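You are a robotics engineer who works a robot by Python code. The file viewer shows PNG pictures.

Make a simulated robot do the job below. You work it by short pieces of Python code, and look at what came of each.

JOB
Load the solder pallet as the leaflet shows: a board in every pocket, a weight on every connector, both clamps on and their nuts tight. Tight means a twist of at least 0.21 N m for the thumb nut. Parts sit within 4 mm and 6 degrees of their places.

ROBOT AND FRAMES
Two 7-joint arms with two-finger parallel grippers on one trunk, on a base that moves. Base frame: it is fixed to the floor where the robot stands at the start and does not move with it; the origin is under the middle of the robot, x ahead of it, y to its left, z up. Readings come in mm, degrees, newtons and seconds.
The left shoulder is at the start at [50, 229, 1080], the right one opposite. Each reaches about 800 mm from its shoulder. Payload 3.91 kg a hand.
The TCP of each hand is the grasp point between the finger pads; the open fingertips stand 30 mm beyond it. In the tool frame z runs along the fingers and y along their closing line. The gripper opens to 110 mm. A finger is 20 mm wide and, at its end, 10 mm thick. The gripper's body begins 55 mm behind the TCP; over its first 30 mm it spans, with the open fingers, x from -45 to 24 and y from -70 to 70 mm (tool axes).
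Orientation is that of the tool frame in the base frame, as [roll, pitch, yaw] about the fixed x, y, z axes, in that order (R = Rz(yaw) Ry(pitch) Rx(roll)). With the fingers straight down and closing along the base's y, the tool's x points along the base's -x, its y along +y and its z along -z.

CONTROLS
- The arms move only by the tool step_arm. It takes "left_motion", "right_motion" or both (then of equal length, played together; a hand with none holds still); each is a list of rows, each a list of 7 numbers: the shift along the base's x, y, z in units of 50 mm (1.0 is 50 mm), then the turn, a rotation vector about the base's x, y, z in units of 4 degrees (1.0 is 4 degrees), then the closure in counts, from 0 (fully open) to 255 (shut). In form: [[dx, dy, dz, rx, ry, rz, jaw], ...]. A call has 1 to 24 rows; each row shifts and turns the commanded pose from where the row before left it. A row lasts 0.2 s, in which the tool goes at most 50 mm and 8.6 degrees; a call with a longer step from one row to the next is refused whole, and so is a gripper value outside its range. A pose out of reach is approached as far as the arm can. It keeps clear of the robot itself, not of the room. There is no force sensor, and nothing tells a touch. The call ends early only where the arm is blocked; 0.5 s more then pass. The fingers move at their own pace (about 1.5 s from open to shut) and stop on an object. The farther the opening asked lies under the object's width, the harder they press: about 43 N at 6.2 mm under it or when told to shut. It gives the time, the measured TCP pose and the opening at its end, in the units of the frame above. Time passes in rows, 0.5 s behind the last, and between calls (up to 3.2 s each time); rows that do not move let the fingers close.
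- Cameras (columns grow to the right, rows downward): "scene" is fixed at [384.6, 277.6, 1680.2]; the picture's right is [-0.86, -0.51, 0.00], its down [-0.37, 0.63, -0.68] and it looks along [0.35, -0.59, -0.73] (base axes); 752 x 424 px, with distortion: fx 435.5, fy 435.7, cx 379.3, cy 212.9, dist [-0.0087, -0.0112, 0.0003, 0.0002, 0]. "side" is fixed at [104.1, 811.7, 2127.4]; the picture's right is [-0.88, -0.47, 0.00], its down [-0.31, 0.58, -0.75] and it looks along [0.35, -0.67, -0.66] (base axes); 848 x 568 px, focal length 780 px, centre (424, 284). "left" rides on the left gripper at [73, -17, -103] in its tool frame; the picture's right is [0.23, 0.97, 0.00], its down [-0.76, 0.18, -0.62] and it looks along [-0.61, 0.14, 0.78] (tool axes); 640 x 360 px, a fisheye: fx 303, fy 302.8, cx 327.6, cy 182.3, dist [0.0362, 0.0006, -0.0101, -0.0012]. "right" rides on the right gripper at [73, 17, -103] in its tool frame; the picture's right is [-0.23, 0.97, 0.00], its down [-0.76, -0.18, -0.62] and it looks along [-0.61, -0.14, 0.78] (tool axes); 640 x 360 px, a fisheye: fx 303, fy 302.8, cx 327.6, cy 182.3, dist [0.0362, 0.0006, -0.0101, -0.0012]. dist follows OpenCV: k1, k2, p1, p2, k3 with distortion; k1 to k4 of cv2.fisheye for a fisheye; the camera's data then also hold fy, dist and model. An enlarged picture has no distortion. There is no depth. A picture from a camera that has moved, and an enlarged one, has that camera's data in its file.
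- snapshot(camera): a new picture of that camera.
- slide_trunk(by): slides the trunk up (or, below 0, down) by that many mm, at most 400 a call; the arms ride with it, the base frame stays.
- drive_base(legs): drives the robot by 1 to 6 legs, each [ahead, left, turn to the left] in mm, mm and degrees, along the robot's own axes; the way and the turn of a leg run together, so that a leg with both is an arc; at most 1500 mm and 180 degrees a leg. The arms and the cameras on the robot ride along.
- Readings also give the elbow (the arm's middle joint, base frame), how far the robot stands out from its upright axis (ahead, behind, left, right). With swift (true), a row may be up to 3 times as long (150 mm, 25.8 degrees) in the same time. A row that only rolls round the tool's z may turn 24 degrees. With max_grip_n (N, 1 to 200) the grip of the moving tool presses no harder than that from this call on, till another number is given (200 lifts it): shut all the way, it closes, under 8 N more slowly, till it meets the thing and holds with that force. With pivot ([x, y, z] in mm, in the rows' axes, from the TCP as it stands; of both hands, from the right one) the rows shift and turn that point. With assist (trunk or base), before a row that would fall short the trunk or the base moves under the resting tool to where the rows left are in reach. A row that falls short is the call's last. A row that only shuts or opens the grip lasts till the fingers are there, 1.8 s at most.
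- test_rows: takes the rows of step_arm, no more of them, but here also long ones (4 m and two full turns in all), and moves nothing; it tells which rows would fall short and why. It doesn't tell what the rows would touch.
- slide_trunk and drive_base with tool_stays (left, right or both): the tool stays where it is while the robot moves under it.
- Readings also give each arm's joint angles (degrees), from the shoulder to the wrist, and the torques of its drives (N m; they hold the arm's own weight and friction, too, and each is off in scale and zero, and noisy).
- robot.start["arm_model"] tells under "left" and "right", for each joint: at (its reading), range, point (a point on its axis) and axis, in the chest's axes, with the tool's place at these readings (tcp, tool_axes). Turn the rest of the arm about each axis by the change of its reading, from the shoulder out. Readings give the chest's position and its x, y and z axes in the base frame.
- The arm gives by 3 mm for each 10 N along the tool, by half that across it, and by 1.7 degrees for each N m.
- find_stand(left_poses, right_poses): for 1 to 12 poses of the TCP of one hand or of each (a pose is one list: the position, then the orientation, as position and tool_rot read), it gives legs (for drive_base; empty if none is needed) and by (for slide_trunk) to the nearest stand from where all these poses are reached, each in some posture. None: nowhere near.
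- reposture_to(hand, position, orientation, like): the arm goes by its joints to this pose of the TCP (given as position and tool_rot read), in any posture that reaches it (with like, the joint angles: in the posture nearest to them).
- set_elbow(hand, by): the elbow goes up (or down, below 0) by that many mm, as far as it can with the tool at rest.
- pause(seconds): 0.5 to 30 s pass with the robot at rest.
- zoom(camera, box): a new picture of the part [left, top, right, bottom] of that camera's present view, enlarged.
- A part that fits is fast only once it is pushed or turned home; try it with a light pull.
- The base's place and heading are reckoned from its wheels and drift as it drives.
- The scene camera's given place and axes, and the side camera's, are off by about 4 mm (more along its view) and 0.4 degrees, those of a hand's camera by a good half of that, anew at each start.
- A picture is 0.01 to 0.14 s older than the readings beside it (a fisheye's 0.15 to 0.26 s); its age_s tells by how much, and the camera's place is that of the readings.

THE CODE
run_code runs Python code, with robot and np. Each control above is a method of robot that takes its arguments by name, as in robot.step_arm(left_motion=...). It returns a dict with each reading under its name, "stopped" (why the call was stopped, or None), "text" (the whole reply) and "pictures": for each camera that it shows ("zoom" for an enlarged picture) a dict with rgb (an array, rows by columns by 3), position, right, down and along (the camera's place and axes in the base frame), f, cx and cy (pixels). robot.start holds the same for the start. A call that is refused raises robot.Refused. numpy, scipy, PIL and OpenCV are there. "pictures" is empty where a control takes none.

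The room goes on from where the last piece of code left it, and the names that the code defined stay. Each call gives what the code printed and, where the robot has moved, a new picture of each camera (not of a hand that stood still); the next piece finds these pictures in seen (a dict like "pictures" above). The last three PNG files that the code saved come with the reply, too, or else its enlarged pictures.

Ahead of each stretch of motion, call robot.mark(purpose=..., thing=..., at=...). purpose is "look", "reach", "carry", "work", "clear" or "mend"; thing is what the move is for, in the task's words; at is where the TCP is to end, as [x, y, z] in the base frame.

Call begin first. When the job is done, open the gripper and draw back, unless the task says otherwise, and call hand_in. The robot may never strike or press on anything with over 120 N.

Request:
begin()

```text
The code runs in /workdir/runs/start0.
time_s: 0.0
left_position: [388.2, 152.2, 1079.7]
left_tool_rot: [180.0, -0.1, -179.9]
left_gripper_width: 110.2
left_joint angles: [105.5, 39.6, -72.9, 107.0, -69.4, 111.5, -106.6]
left_joint torques: [9.18, -0.81, 5.03, -4.1, -0.14, 0.0, 0.01]
left_elbow: [291.6, 412.6, 1154.1]
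right_position: [335.5, -107.5, 1136.9]
right_tool_rot: [180.0, 0.1, 180.0]
right_gripper_width: 110.0
right_joint angles: [111.9, 31.0, -67.0, 106.6, -59.4, 115.2, -93.4]
right_joint torques: [11.6, -0.26, 4.66, -1.96, -0.01, -0.03, 0.13]
right_elbow: [300.7, -373.1, 1189.2]
trunk travel left (down, up): [-300.0, 203.0]
robot x, y, heading: [-1.7, 1.5, -0.2]
stands out: [433.0, 295.0, 478.0, 440.0]
chest position: [-0.4, 0.6, 1078.9]
chest axes: [[1.0, 0.0, 0.0], [0.0, 1.0, 0.0], [0.0, 0.0, 1.0]]
at 0 s; pictures: scene, right, left, side
```

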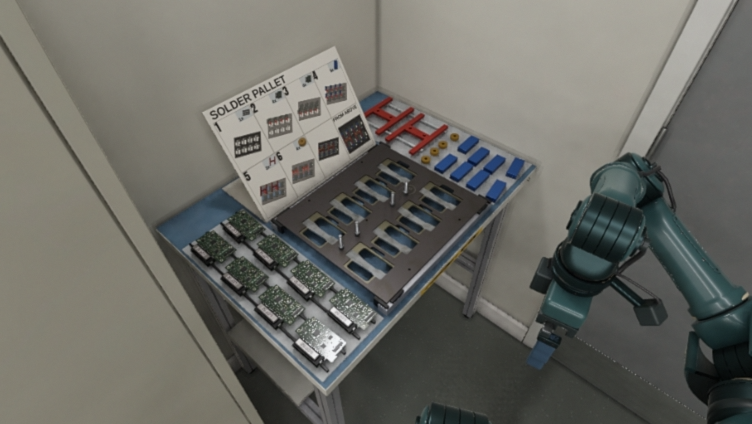

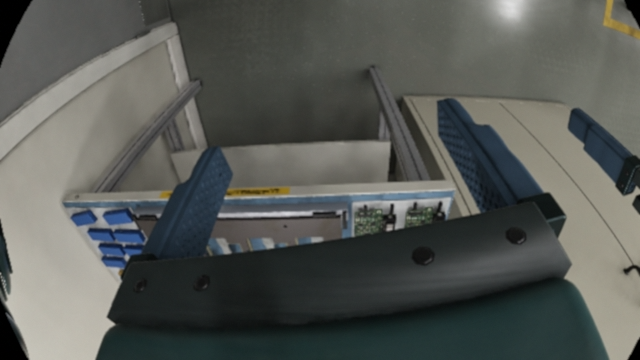

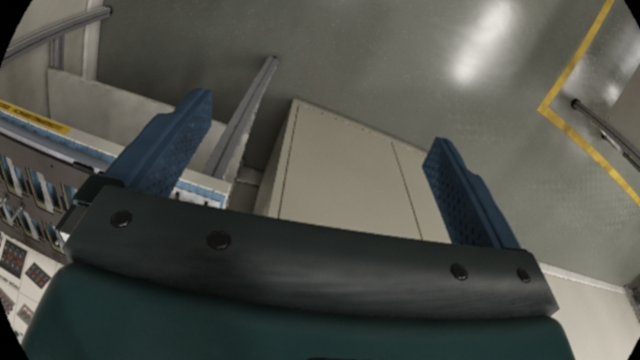

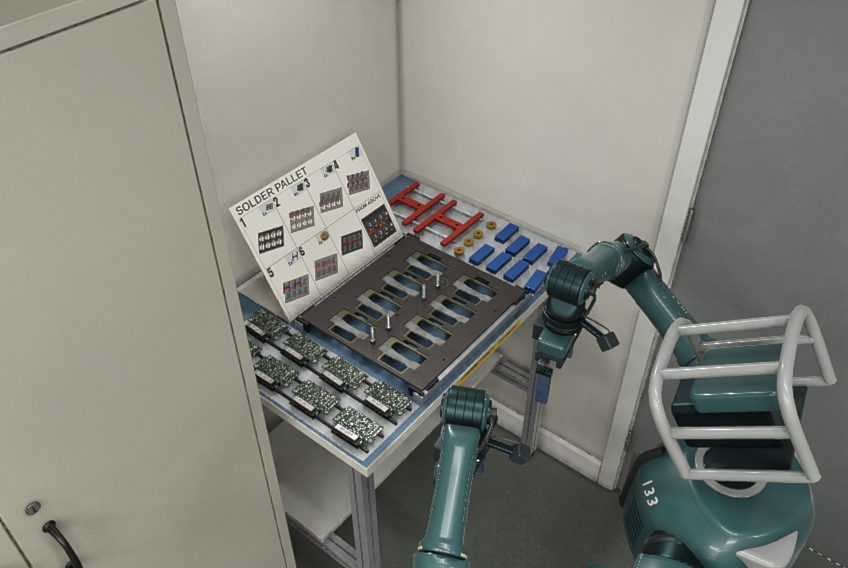

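```python
import cv2, json
from PIL import Image
print(robot.start.keys())
print(robot.start['arm_model'])
for k,v in robot.start['pictures'].items():
    print(k,{a:b for a,b in v.items() if a!='rgb'})
def save(p,name):
    Image.fromarray(p['rgb'] if isinstance(p,dict) else p).save(name)
z=robot.zoom(camera='side',box=[220,125,410,325])
print(z['pictures']['zoom']['rgb'].shape,{a:b for a,b in z['pictures']['zoom'].items() if a!='rgb'})
save(z['pictures']['zoom'],'a.png')
z=robot.zoom(camera='scene',box=[195,40,385,230])
save(z['pictures']['zoom'],'b.png')
```

```text
dict_keys(['stopped', 'text', 'time_s', 'left_position', 'left_tool_rot', 'left_gripper_width', 'left_joint angles', 'left_joint torques', 'left_elbow', 'right_position', 'right_tool_rot', 'right_gripper_width', 'right_joint angles', 'right_joint torques', 'right_elbow', 'trunk travel left (down, up)', 'robot x, y, heading', 'stands out', 'chest position', 'chest axes', 'pictures', 'arm_model'])
{'left': {'at': [105.52, 39.55, -72.92, 107.05, -69.39, 111.46, -106.65], 'range': [[-66.0, 170.0], [-23.0, 147.0], [-147.0, 147.0], [2.0, 144.0], [-164.0, 164.0], [-115.0, 115.0], [-172.0, 172.0]], 'point': [[50.0, 164.6, 0.0], [50.0, 229.0, 0.0], [119.1, 288.2, 19.2], [290.5, 411.7, 72.9], [333.4, 333.9, 114.5], [388.0, 152.1, 189.2], [388.0, 152.1, 134.2]], 'axis': [[0.0, -1.0, 0.0], [-0.2676, 0.0, 0.9635], [-0.7429, -0.6368, -0.2063], [0.436, -0.2265, -0.871], [-0.2678, 0.8913, -0.3658], [0.9577, 0.2879, 0.0004], [-0.0004, -0.0001, 1.0]], 'slides': [False, False, False, False, False, False, False], 'tcp': [388.1, 152.1, -0.8], 'tool_axes': [[-1.0, -0.0015, -0.0004], [-0.0015, 1.0, 0.0001], [0.0004, 0.0001, -1.0]]}, 'right': {'at': [111.94, 31.03, -67.01, 106.61, -59.36, 115.16, -93.42], 'range': [[-66.0, 170.0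], [-23.0, 147.0], [-147.0, 147.0], [2.0, 144.0], [-164.0, 164.0], [-115.0, 115.0], [-172.0, 172.0]], 'point': [[50.0, -164.6, 0.0], [50.0, -229.0, 0.0], [123.9, -276.9, 29.8], [302.3, -373.0, 110.0], [324.5, -291.7, 160.1], [335.6, -107.4, 246.9], [335.6, -107.4, 191.9]], 'axis': [[0.0, -1.0, 0.0], [0.3737, 0.0, -0.9276], [0.7948, -0.5156, 0.3202], [-0.5308, -0.3347, 0.7787], [0.0548, 0.9033, 0.4256], [-0.9982, 0.0606, 0.0001], [-0.0001, 0.0004, -1.0]], 'slides': [False, False, False, False, False, False, False], 'tcp': [335.6, -107.4, 56.9], 'tool_axes': [[-1.0, 0.001, 0.0001], [0.001, 1.0, 0.0004], [-0.0001, 0.0004, -1.0]]}}
scene {'position': array([ 384.6,  277.6, 1680.2]), 'right': array([-0.8603, -0.5098,  0.    ]), 'down': array([-0.3715,  0.6269, -0.6848]), 'along': array([ 0.3491, -0.5891, -0.7287]), 'f': 435.5, 'cx': 379.3, 'cy': 212.9, 'fy': 435.7, 'dist': array([-0.0087, -0.0112,  0.0003,  0.0002,  0.    ]), 'model': 'radial', 'age_s': 0.099}
right {'position': array([ 262.3,  -92.4, 1239.7]), 'right': array([0.2278, 0.9737, 0.001 ]), 'down': array([ 0.7611, -0.1787,  0.6236]), 'along': array([ 0.6074, -0.1413, -0.7818]), 'f': 303.0, 'cx': 327.6, 'cy': 182.3, 'fy': 302.8, 'dist': array([ 0.0362,  0.0006, -0.0101, -0.0012]), 'model': 'fisheye', 'age_s': 0.223}
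left {'position': array([ 314.4,  135.2, 1181.1]), 'right': array([-2.286e-01,  9.735e-01, -3.000e-04]), 'down': array([0.7609, 0.1789, 0.6237]), 'along': array([ 0.6073,  0.1424, -0.7816]), 'f': 303.0, 'cx': 327.6, 'cy': 182.3, 'fy': 302.8, 'dist': array([ 0.0362,  0.0006, -0.0101, -0.0012]), 'model': 'fisheye', 'age_s': 0.185}
side {'position': array([ 104.1,  811.7, 2127.4]), 'right': array([-0.8845, -0.4665,  0.    ]), 'down': array([-0.307 ,  0.5822, -0.7529]), 'along': array([ 0.3512, -0.6659, -0.6582]), 'f': 780.3, 'cx': 424.0, 'cy': 284.0, 'age_s': 0.124}
(568, 848, 3) {'position': array([ 104.1,  811.7, 2127.4]), 'right': array([-0.8845, -0.4665,  0.    ]), 'down': array([-0.307 ,  0.5822, -0.7529]), 'along': array([ 0.3512, -0.6659, -0.6582]), 'f': 2216.0, 'cx': 733.6, 'cy': 451.6, 'age_s': 0.124}
at 0 s; pictures: a.png, b.png
```

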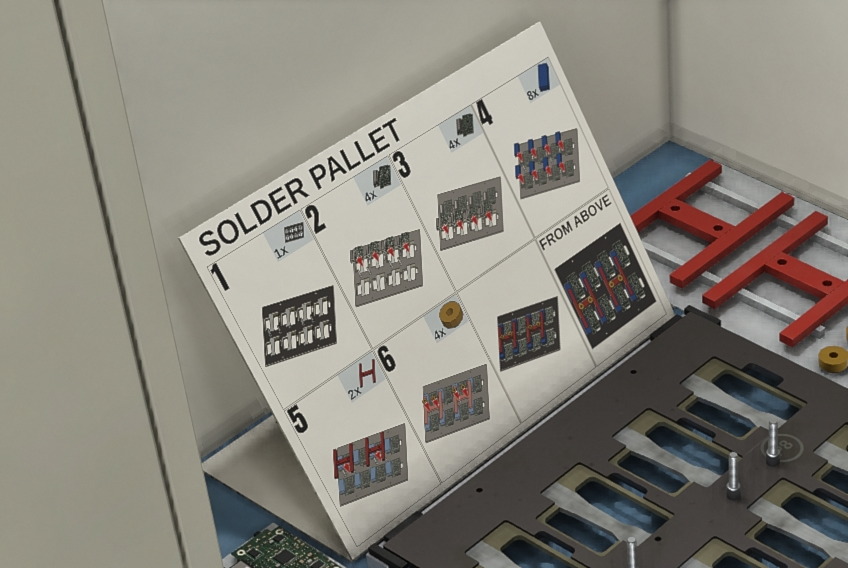

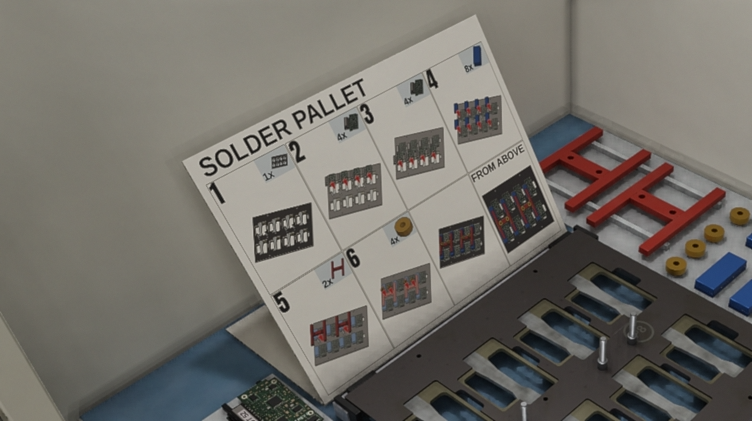

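```python
def Z(cam,box,name=None):
    z=robot.zoom(camera=cam,box=list(box))['pictures']['zoom']
    if name: save(z,name)
    return z
def Zc(cam,c,w,name=None):
    H={'side':568/848,'scene':424/752,'left':360/640,'right':360/640}[cam]
    return Z(cam,[c[0]-w/2,c[1]-w*H/2,c[0]+w/2,c[1]+w*H/2],name)
z1=Zc('side',(290,222),110,'a.png')
z2=Zc('side',(348,185),110,'b.png')
z3=Zc('side',(365,230),90,'c.png')
```

```text
at 0 s; pictures: a.png, b.png, c.png
```

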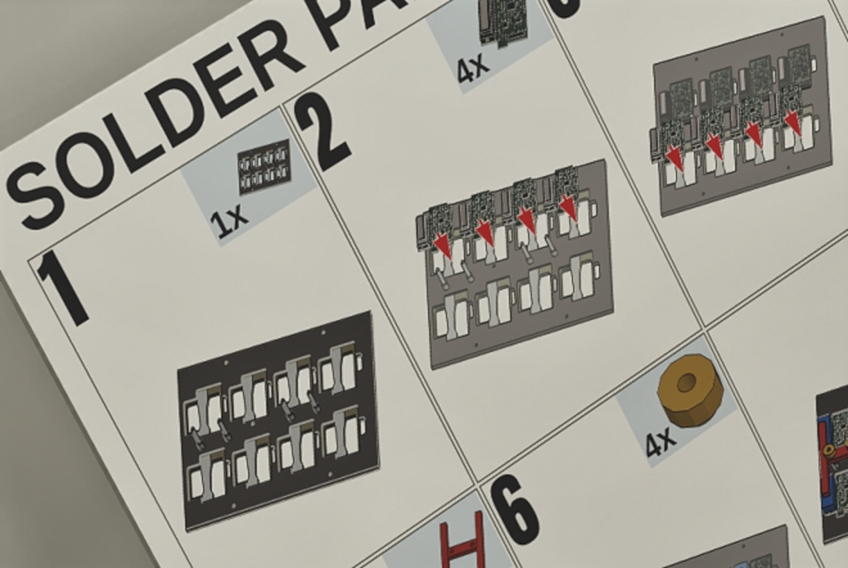

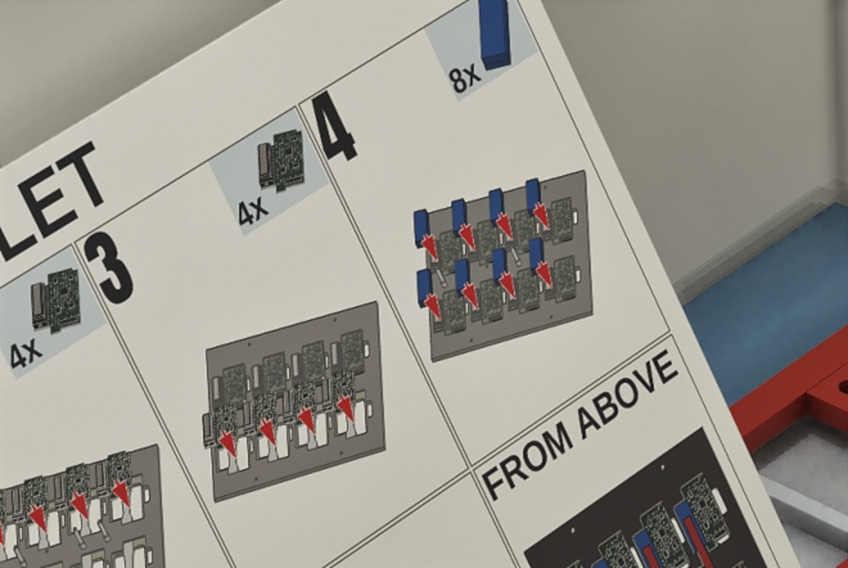

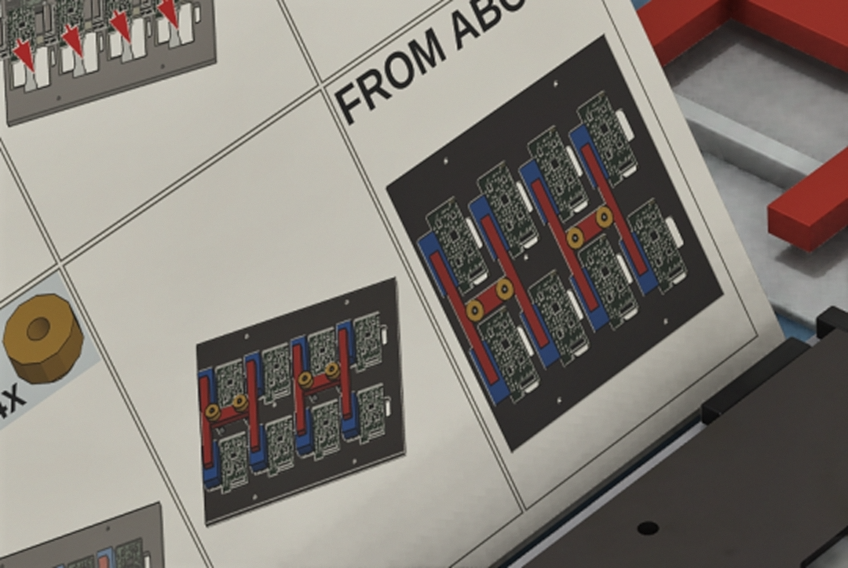

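```python
z1=Zc('side',(412,310),260,'a.png')
z2=Zc('side',(325,375),220,'b.png')
z3=Zc('side',(475,235),220,'c.png')
```

```text
at 0 s; pictures: a.png, b.png, c.png
```

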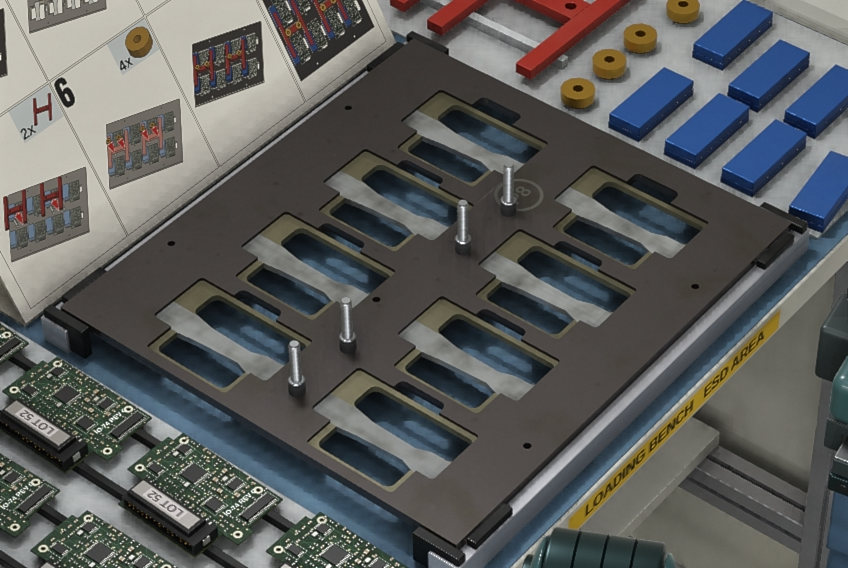

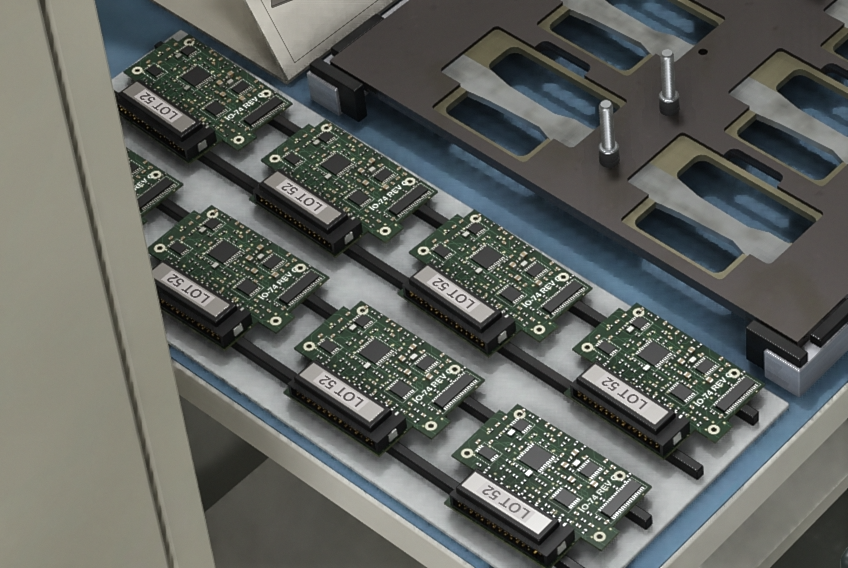

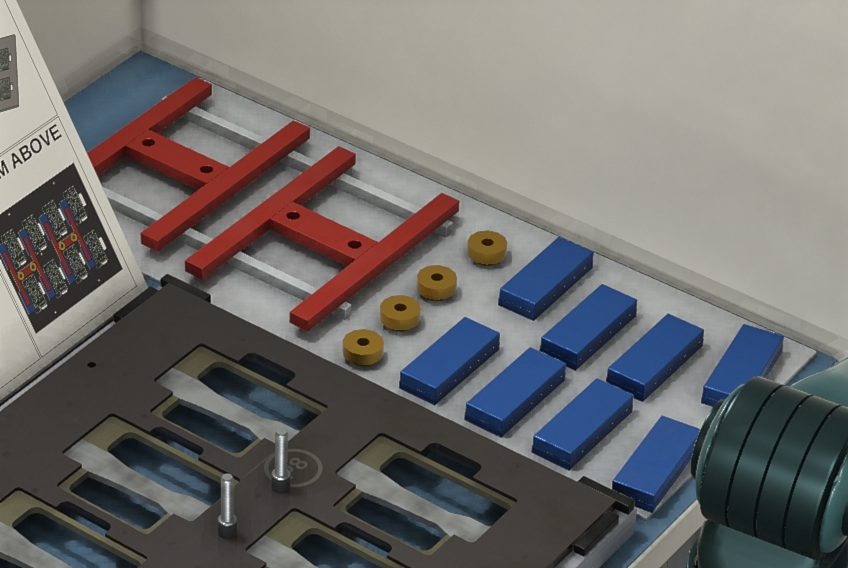

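```python
s1=Zc('scene',(382,220),300,'a.png')
s2=Zc('scene',(280,285),290,'b.png')
s3=Zc('scene',(445,148),220,'c.png')
```

```text
at 0 s; pictures: a.png, b.png, c.png
```

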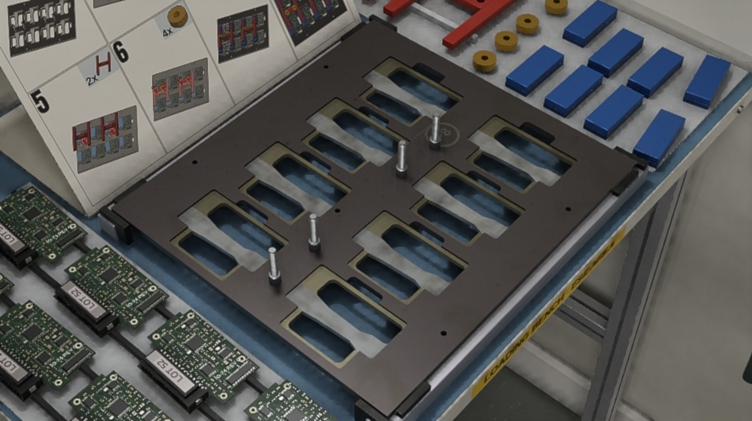

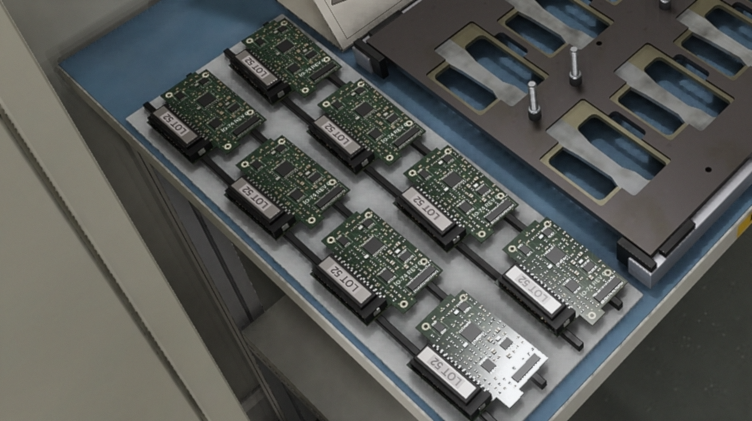

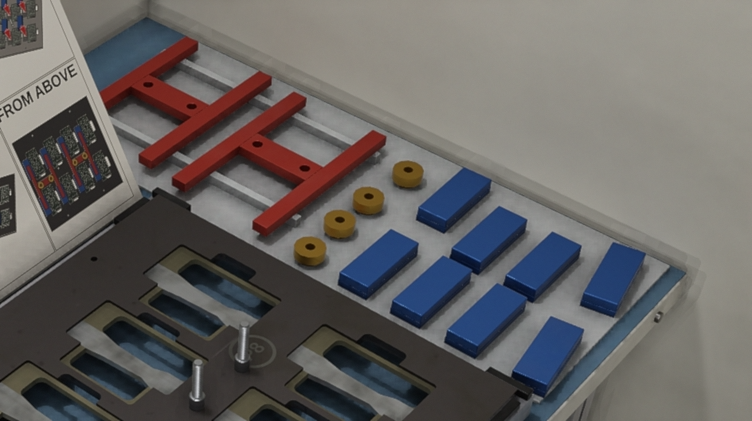

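```python
def ray(p,uv):
    uv=np.array(uv,float)
    fy=p.get('fy',p['f'])
    K=np.array([[p['f'],0,p['cx']],[0,fy,p['cy']],[0,0,1.]])
    m=p.get('model')
    if m=='fisheye':
        xd=(uv[0]-p['cx'])/p['f']; yd=(uv[1]-p['cy'])/fy
        td=np.hypot(xd,yd); k=p['dist']; t=td
        for _ in range(30):
            t=t-(t*(1+k[0]*t**2+k[1]*t**4+k[2]*t**6+k[3]*t**8)-td)/(1+3*k[0]*t**2+5*k[1]*t**4+7*k[2]*t**6+9*k[3]*t**8)
        s=np.sin(t)/max(td,1e-9)
        d=np.array([xd*s,yd*s,np.cos(t)])
    elif m=='radial' :
        q=cv2.undistortPoints(uv.reshape(1,1,2),K,np.array(p['dist'],float)).ravel()
        d=np.array([q[0],q[1],1])
    else:
        d=np.array([(uv[0]-p['cx'])/p['f'],(uv[1]-p['cy'])/fy,1])
    w=d[0]*np.array(p['right'])+d[1]*np.array(p['down'])+d[2]*np.array(p['along'])
    return np.array(p['position'],float),w/np.linalg.norm(w)
def proj(p,X):
    X=np.atleast_2d(np.array(X,float))-np.array(p['position'])
    x=X@np.array(p['right']);y=X@np.array(p['down']);z=X@np.array(p['along'])
    fy=p.get('fy',p['f']);m=p.get('model')
    if m=='fisheye':
        r=np.hypot(x,y);t=np.arctan2(r,z);k=p['dist']
        td=t*(1+k[0]*t**2+k[1]*t**4+k[2]*t**6+k[3]*t**8)
        a=x/np.maximum(r,1e-9)*td;b=y/np.maximum(r,1e-9)*td
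    else:
        a=x/z;b=y/z
        if m=='radial':
            k1,k2,p1,p2,k3=p['dist'];r2=a*a+b*b;g=1+k1*r2+k2*r2**2+k3*r2**3
            a,b=a*g+2*p1*a*b+p2*(r2+2*a*a),b*g+p1*(r2+2*b*b)+2*p2*a*b
    return np.stack([a*p['f']+p['cx'],b*fy+p['cy']],1)
def onz(p,uv,z):
    o,d=ray(p,uv);return o+d*(z-o[2])/d[2]
def tri(*obs):
    A=np.zeros((3,3));b=np.zeros(3);R=[]
    for p,uv in obs:
        o,d=ray(p,uv);M=np.eye(3)-np.outer(d,d);A+=M;b+=M@o;R.append((o,M))
    X=np.linalg.solve(A,b)
    return X,[round(float(np.linalg.norm(M@(X-o))),1) for o,M in R]
np.set_printoptions(precision=1,suppress=True)
for a,b in [((348,108),(326,67)),((171,243),(195,162)),((695,286),(568,209)),((527,446),(444,333)),((376,299),(338,210)),((294,343),(273,249)),((508,167),(436,115))]:
    print(tri((z1,a),(s1,b)))
r1=Z('right',[60,140,270,290],'a.png')
r2=Z('right',[260,150,470,270],'b.png')
l1=Z('left',[0,90,240,330],'c.png')
print({a:b for a,b in r1.items() if a!='rgb'})
```

```text
(array([ 907.8, -513.6,  875.2]), [5.1, 5.1])
(array([ 942.1, -312.5,  878.6]), [4.6, 4.6])
(array([ 599.8, -502.1,  823.4]), [0.8, 0.8])
(array([ 631.7, -281. ,  840.3]), [1.1, 1.1])
(array([ 804.1, -370.8,  830.5]), [3.1, 3.1])
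(array([ 796.5, -244.9,  898.3]), [3.3, 3.3])
(array([ 823.6, -630.4,  754. ]), [1.0, 1.0])
{'position': array([ 262.3,  -92.4, 1239.7]), 'right': array([0.2, 1. , 0. ]), 'down': array([ 0.8, -0.2,  0.6]), 'along': array([ 0.6, -0.1, -0.8]), 'f': 610.1, 'cx': 757.6, 'cy': 224.3, 'age_s': 0.223}
at 0 s; pictures: a.png, b.png, c.png
```

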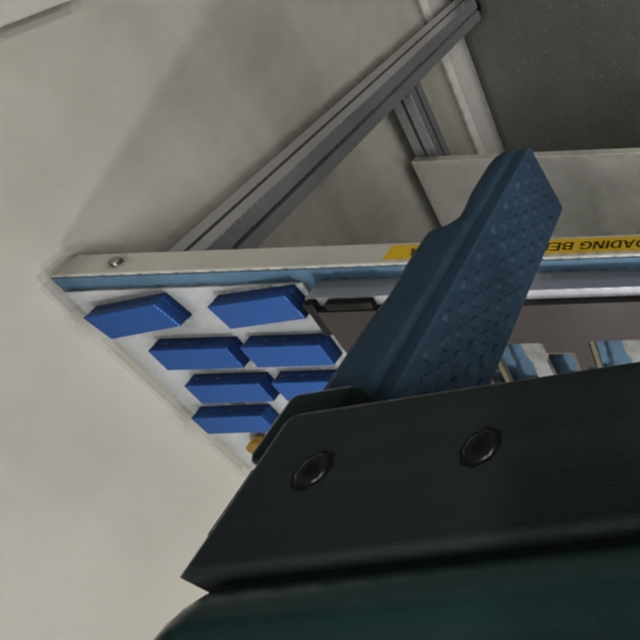

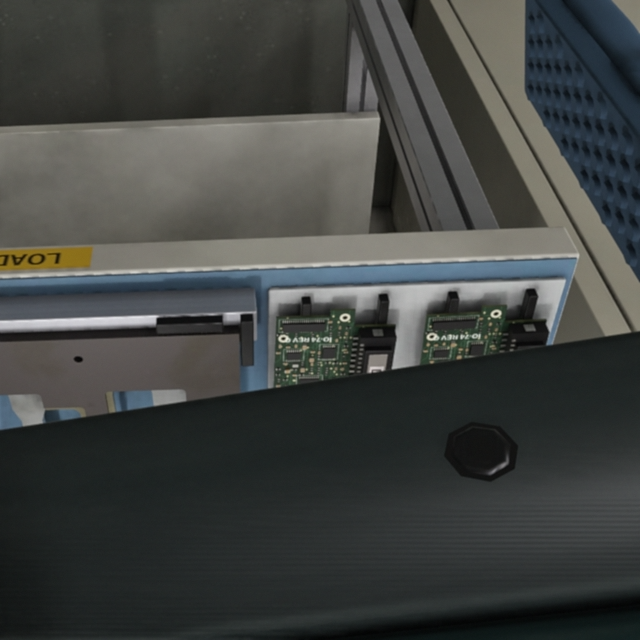

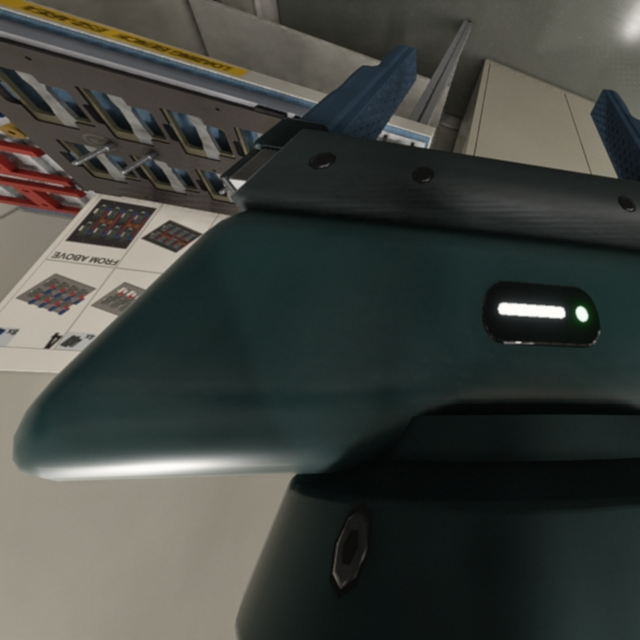

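```python
print(tri((z1,(527,446)),(s1,(444,333)),(r2,(78,358))))
print(tri((z1,(527,446)),(r2,(78,358))))
print(tri((s1,(444,333)),(r2,(78,358))))
# board holes, near row
print(tri((z2,(731,373)),(s2,(598,263)),(r2,(284,338))))
print(tri((z2,(712,430)),(s2,(591,313)),(r2,(345,319))))
print(tri((z2,(600,537)),(r2,(496,314))))
def ortho(p,z,xr,yr,s=2.0,interp=cv2.INTER_CUBIC):
    # image: up = +x, left = +y
    xs=np.arange(xr[1],xr[0],-1/s);ys=np.arange(yr[1],yr[0],-1/s)
    Y,X=np.meshgrid(ys,xs)
    uv=proj(p,np.stack([X.ravel(),Y.ravel(),np.full(X.size,z)],1)).reshape(X.shape+(2,)).astype(np.float32)
    return cv2.remap(p['rgb'],uv[...,0],uv[...,1],interp)
def grid(im,xr,yr,s,step=50,col=(255,255,0)):
    im=im.copy()
    ov=im.copy()
    for x in np.arange(np.ceil(xr[0]/step)*step,xr[1],step):
        r=int(round((xr[1]-x)*s));cv2.line(ov,(0,r),(im.shape[1],r),col,1)
    for y in np.arange(np.ceil(yr[0]/step)*step,yr[1],step):
        c=int(round((yr[1]-y)*s));cv2.line(ov,(c,0),(c,im.shape[0]),col,1)
    im=cv2.addWeighted(im,0.7,ov,0.3,0)
    for x in np.arange(np.ceil(xr[0]/step)*step,xr[1],step):
        r=int(round((xr[1]-x)*s));cv2.putText(im,str(int(x)),(2,r-2),0,0.4,col,1)
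    for y in np.arange(np.ceil(yr[0]/step)*step,yr[1],step):
        c=int(round((yr[1]-y)*s));cv2.putText(im,str(int(y)),(c+2,12),0,0.4,col,1)
    return im
sideW=Zc('side',(400,320),440)
sceneW=Zc('scene',(350,240),560)
xr=(480,1120);yr=(-900,100)
save(grid(ortho(sideW,850,xr,yr,1.3),xr,yr,1.3),'a.png')
save(grid(ortho(sceneW,850,xr,yr,1.3),xr,yr,1.3),'b.png')
```

```text
(array([ 618.1, -250.7,  880.7]), [4.0, 3.1, 1.1])
(array([ 614.7, -247.8,  883.2]), [2.2, 2.2])
(array([ 620. , -251.8,  881.2]), [1.2, 1.2])
(array([ 653.6, -130. ,  859.8]), [7.4, 8.4, 2.4])
(array([638.2, -88.1, 864. ]), [4.7, 3.1, 1.7])
(array([652.7,   2.6, 864.9]), [2.9, 2.9])
at 0 s; pictures: a.png, b.png
```

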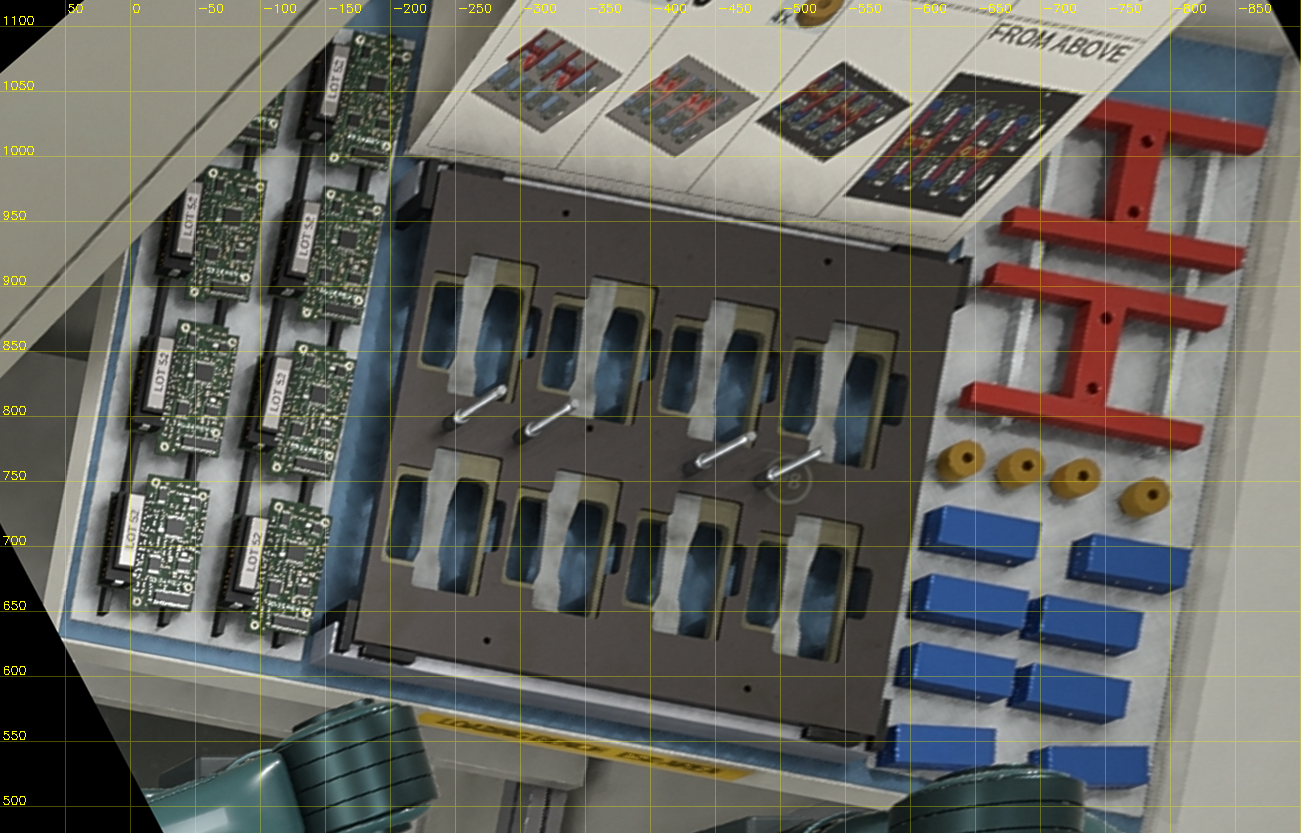

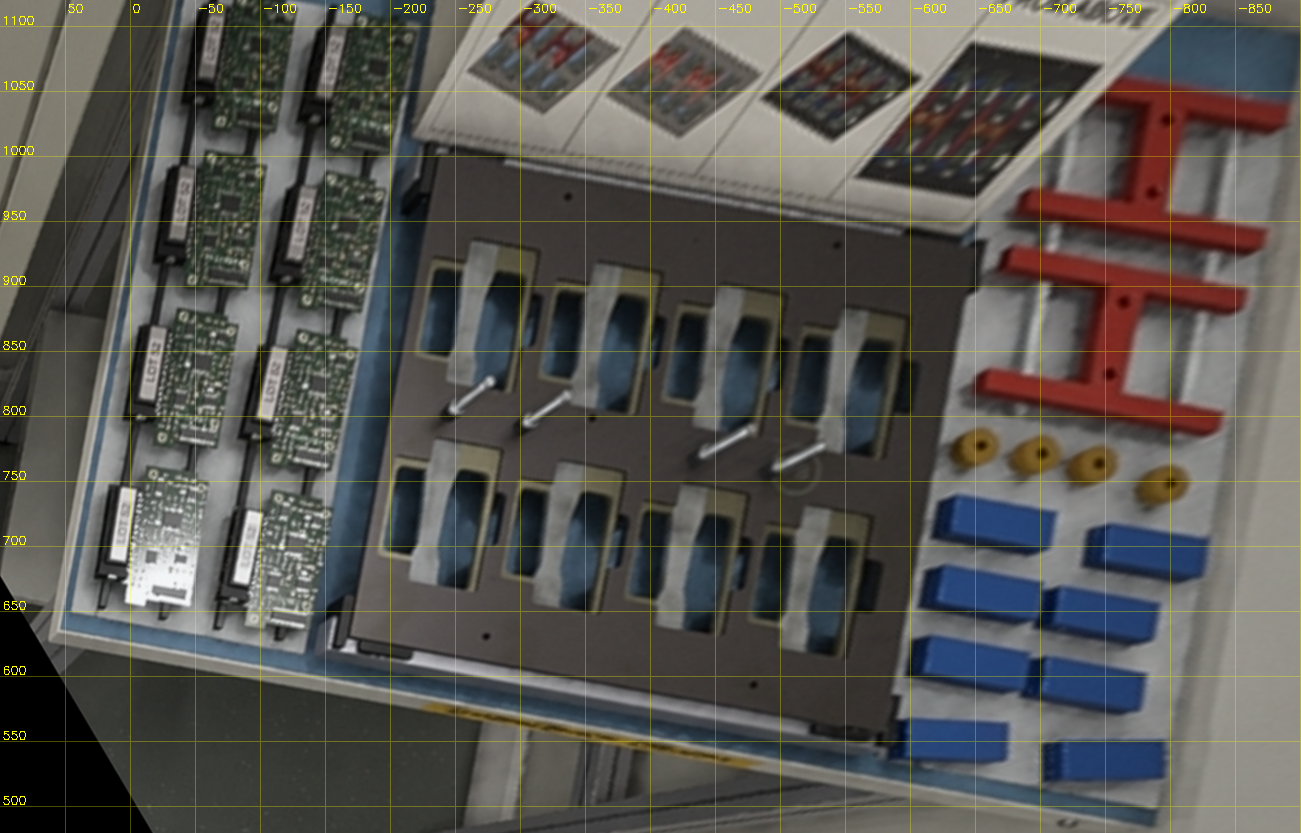

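```python
P0=robot.start['pictures']
print('foot L',onz(P0['right'],(373,67),0),onz(P0['left'],(273,57),0),tri((P0['right'],(373,67)),(P0['left'],(273,57))))
print('foot R',onz(P0['right'],(199,82),0),onz(P0['left'],(108,10),0))
print('cab',onz(P0['right'],(403,96),0),onz(P0['left'],(294,98),0))
print('cab2',onz(P0['right'],(560,101),0),onz(P0['left'],(420,148),0))
print('wall',onz(P0['right'],(176,22),0),onz(P0['right'],(207,148),0))
print('shelf',tri((P0['right'],(390,142)),(P0['left'],(262,172))),tri((P0['right'],(172,153)),(P0['left'],(47,70))))
a=Zc('side',(450,470),400,'a.png')
b=Zc('scene',(400,330),400,'b.png')
c=Z('right',[130,40,440,220],'c.png')
```

```text
foot L [668.7   8.5   0. ] [667.5  -2.6   0. ] (array([650.6,   3.9,  55.8]), [0.2, 0.2])
foot R [ 539.1 -743.     0. ] [ 539.8 -761.5    0. ]
cab [826.3 119.1   0. ] [825.8 111.   -0. ]
cab2 [975.2 981.    0. ] [931.2 726.7   0. ]
wall [ 251.7 -735.3    0. ] [ 871.5 -857.1    0. ]
shelf (array([866.1,  29. , 392.3]), [63.1, 63.1]) (array([ 659.6, -751.1,  404.2]), [3.2, 3.2])
Traceback (most recent call last):
  File "code7", line 9, in <module>
    a=Zc('side',(450,470),400,'a.png')
  File "code2", line 8, in Zc
    return Z(cam,[c[0]-w/2,c[1]-w*H/2,c[0]+w/2,c[1]+w*H/2],name)
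  File "code2", line 3, in Z
    z=robot.zoom(camera=cam,box=list(box))['pictures']['zoom']
      ~~~~~~~~~~^^^^^^^^^^^^^^^^^^^^^^^^^^
Refused: 603.9622641509434 is not a number from 0 to 568
at 0 s; pictures: none, as the robot has not moved
```

```python
SZ={'side':(848,568),'scene':(752,424),'left':(640,360),'right':(640,360)}
def Zc(cam,c,w,name=None):
    W,H=SZ[cam];h=w*H/W
    x0=min(max(c[0]-w/2,0),W-w);y0=min(max(c[1]-h/2,0),H-h)
    return Z(cam,[float(x0),float(y0),float(min(x0+w,W)),float(min(y0+h,H))],name)
a=Zc('side',(450,470),400,'a.png')
b=Zc('scene',(400,330),400,'b.png')
c=Z('right',[130,40,440,220],'c.png')
```

```text
at 0 s; pictures: a.png, b.png, c.png
```

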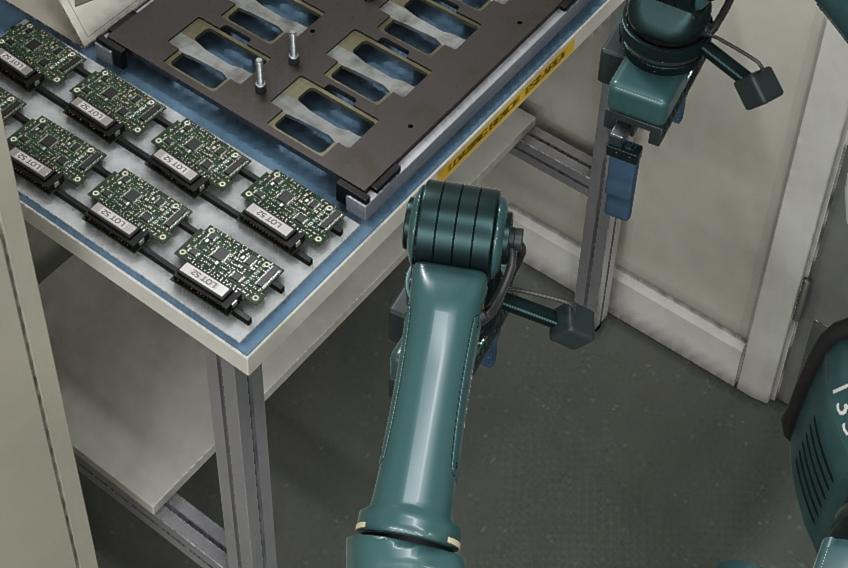

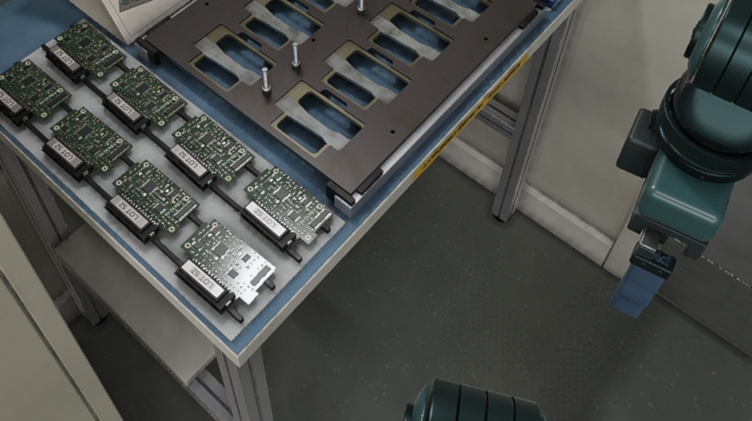

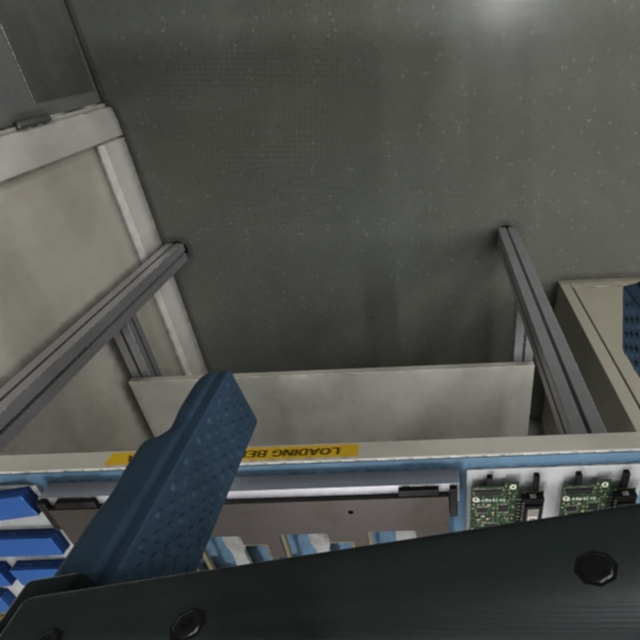

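```python
hs={'FR':((348,108),(326,67)),'FL':((171,243),(195,162)),'NR':((695,286),(568,209)),'NL':((527,446),(444,333)),'C':((376,299),(338,210))}
Hs={};Hc={}
for k,(a,b) in hs.items():
    Hs[k]=onz(z1,a,881);Hc[k]=onz(s1,b,881);print(k,Hs[k],Hc[k])
for H in (Hs,Hc):
    d=H['FL']+H['FR']-H['NL']-H['NR'];e=H['FL']+H['NL']-H['FR']-H['NR']
    print(np.degrees(np.arctan2(d[1],d[0])),np.linalg.norm(d)/2,np.degrees(np.arctan2(e[1],e[0]))-90,np.linalg.norm(e)/2,(H['FL']+H['FR']+H['NL']+H['NR'])/4)
class Fr:
    def __init__(s,x,y,th): s.o=np.array([x,y,0.]);s.th=th;c,n=np.cos(np.radians(th)),np.sin(np.radians(th));s.R=np.array([[c,-n,0],[n,c,0],[0,0,1.]])
    def w(s,p): return np.array(p,float)@s.R.T+s.o
    def l(s,p): return (np.array(p,float)-s.o)@s.R
def orthoF(p,F,z,ur,vr,s=2.0):
    us=np.arange(ur[1],ur[0],-1/s);vs=np.arange(vr[1],vr[0],-1/s)
    V,U=np.meshgrid(vs,us)
    X=F.w(np.stack([U.ravel(),V.ravel(),np.full(U.size,z)],1))
    uv=proj(p,X).reshape(U.shape+(2,)).astype(np.float32)
    return cv2.remap(p['rgb'],uv[...,0],uv[...,1],cv2.INTER_CUBIC)
def zoomF(cam,p0,F,z,ur,vr,pad=6):
    X=F.w([[u,v,z] for u in ur for v in vr]);uv=proj(p0,X)
    lo=uv.min(0)-pad;hi=uv.max(0)+pad;W,H=SZ[cam]
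    return Z(cam,[float(max(lo[0],0)),float(max(lo[1],0)),float(min(hi[0],W)),float(min(hi[1],H))])
def mosaic(cam,p0,F,z,ur,vr,s=3.0,tile=110):
    nu=int(np.ceil((ur[1]-ur[0])/tile));nv=int(np.ceil((vr[1]-vr[0])/tile))
    us=np.linspace(ur[1],ur[0],nu+1);vs=np.linspace(vr[1],vr[0],nv+1)
    us=ur[1]-np.round((ur[1]-us)*s)/s;vs=vr[1]-np.round((vr[1]-vs)*s)/s
    rows=[]
    for i in range(nu):
        row=[]
        for j in range(nv):
            u2=(us[i+1]+1e-6,us[i]);v2=(vs[j+1]+1e-6,vs[j])
            row.append(orthoF(zoomF(cam,p0,F,z,u2,v2),F,z,u2,v2,s))
        rows.append(np.hstack(row))
    return np.vstack(rows)
```

```text
FR [ 898.3 -502.7  881. ] [ 909.9 -512.4  881. ]
FL [ 935.1 -306.9  881. ] [ 946.  -313.7  881. ]
NR [ 578.1 -443.2  881. ] [ 585.  -450.6  881. ]
NL [ 614.1 -247.   881. ] [ 620.6 -253.2  881. ]
C [ 773.6 -324.8  881. ] [ 782.2 -332.2  881. ]
-10.5429654925749 326.08485187703417 -10.504833989661932 199.36776315851154 [ 756.4 -375.   881. ]
-10.646395402492349 330.84655850760316 -10.254228226294615 201.21786976398752 [ 765.4 -382.5  881. ]
at 0 s; pictures: none, as the robot has not moved
```

```python
F0=Fr(756.4,-375,-10.5)
ur=(-200,200);vr=(-215,215)
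M=mosaic('side',P0['side'],F0,881,ur,vr,3.0,140)
save(grid(M,ur,vr,3.0,20),'a.png')
ur=(-220,330);vr=(200,440)
M2=mosaic('scene',P0['scene'],Fr(765.4,-382.5,-10.5),863,ur,vr,2.5,140)
save(grid(M2,ur,vr,2.5,20),'b.png')
ur=(-230,380);vr=(-440,-190)
M3=mosaic('side',P0['side'],F0,865,ur,vr,2.4,140)
save(grid(M3,ur,vr,2.4,20),'c.png')
```

```text
at 0 s; pictures: a.png, b.png, c.png
```

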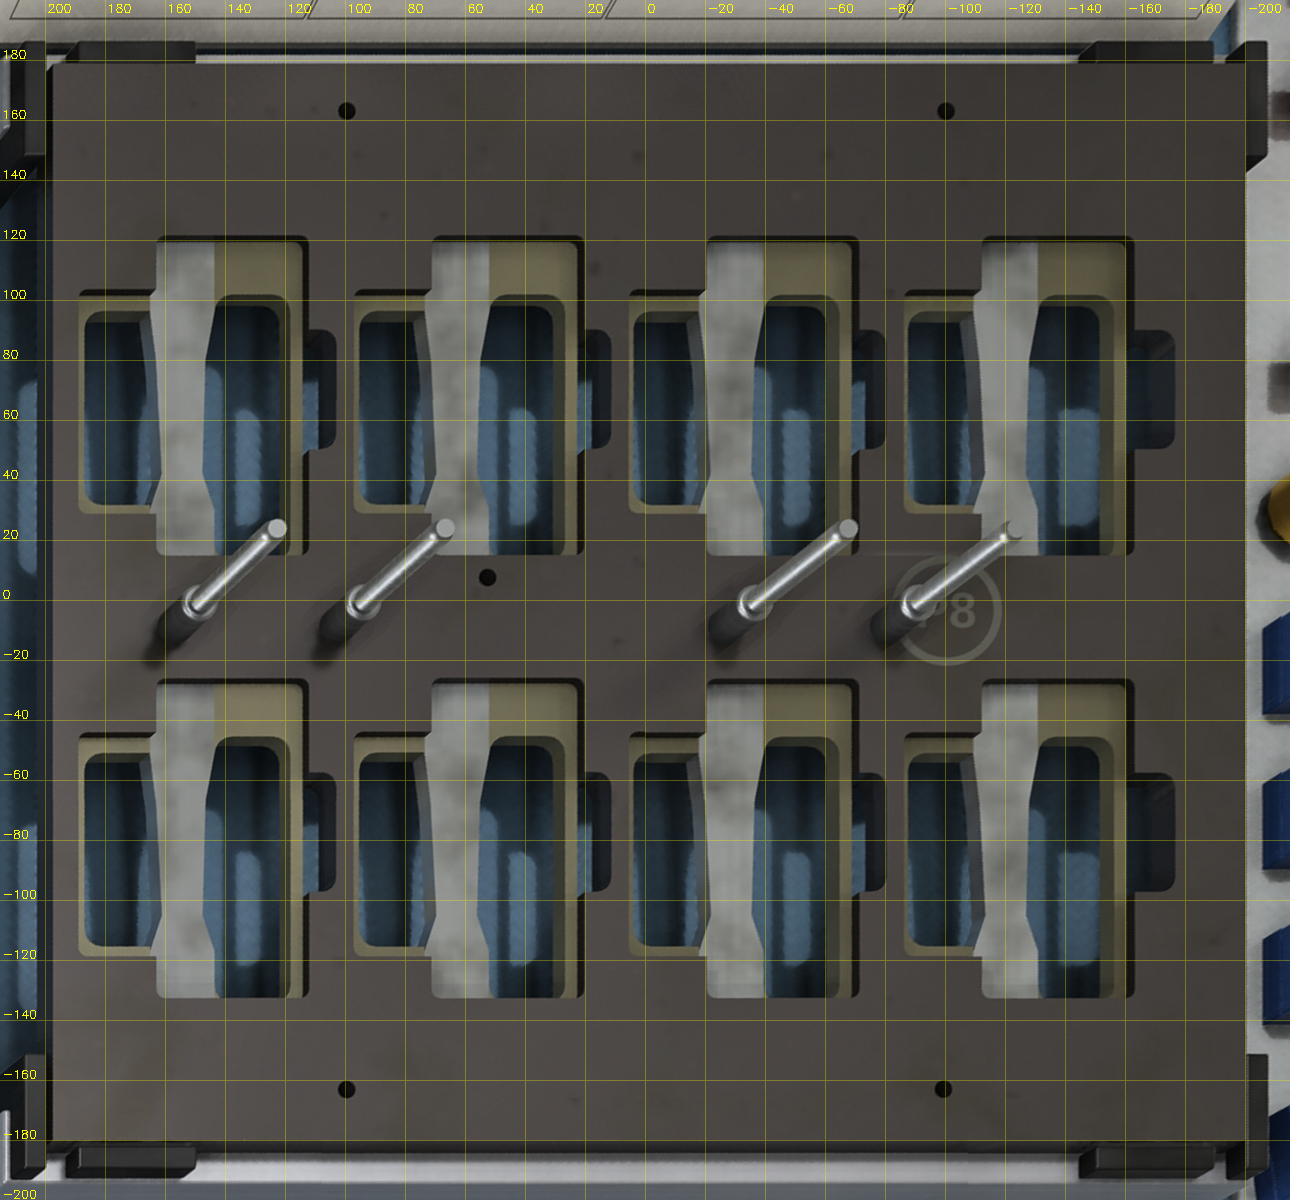

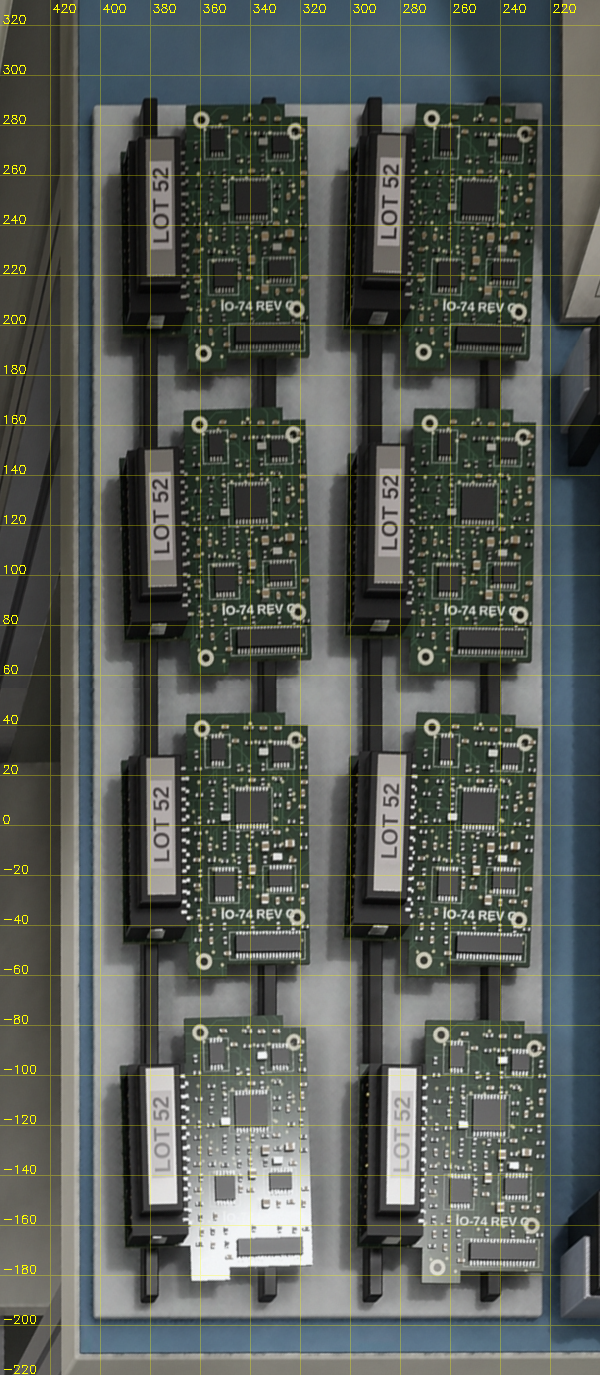

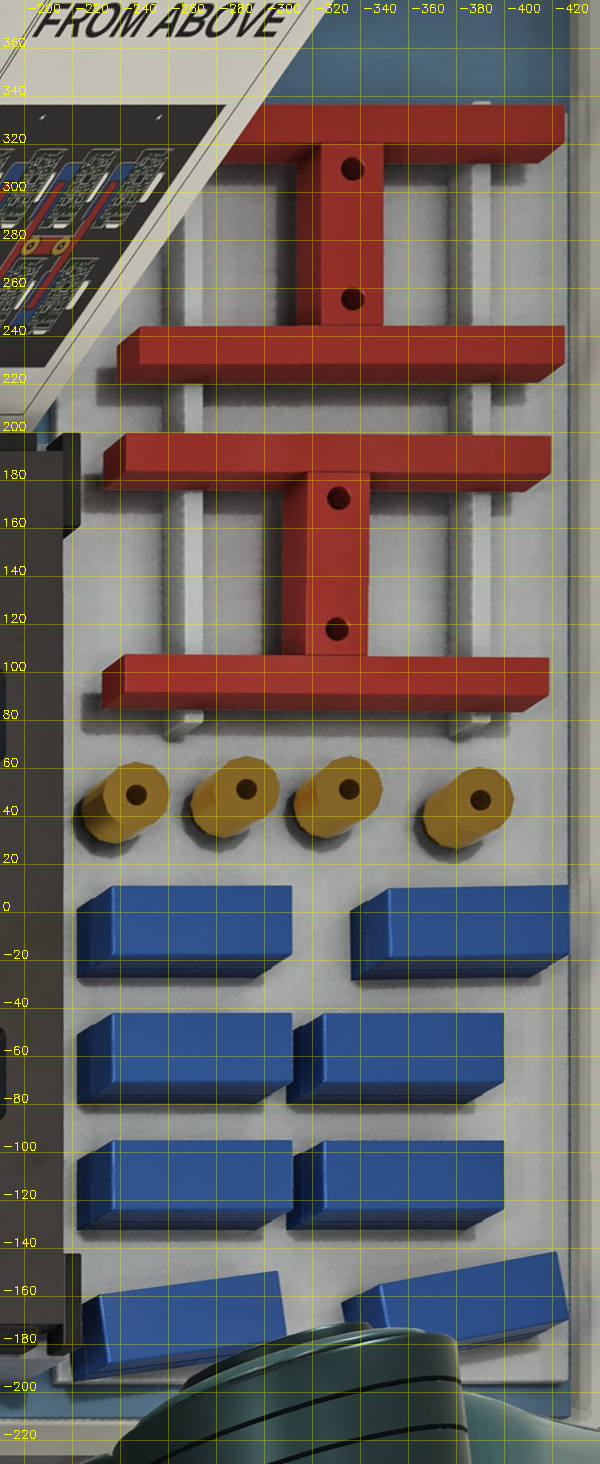

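```python
a=Zc('side',(352,428),70,'a.png')
b=Zc('side',(492,250),80,'b.png')
c=Zc('side',(380,330),70,'c.png')
```

```text
at 0 s; pictures: a.png, b.png, c.png
```

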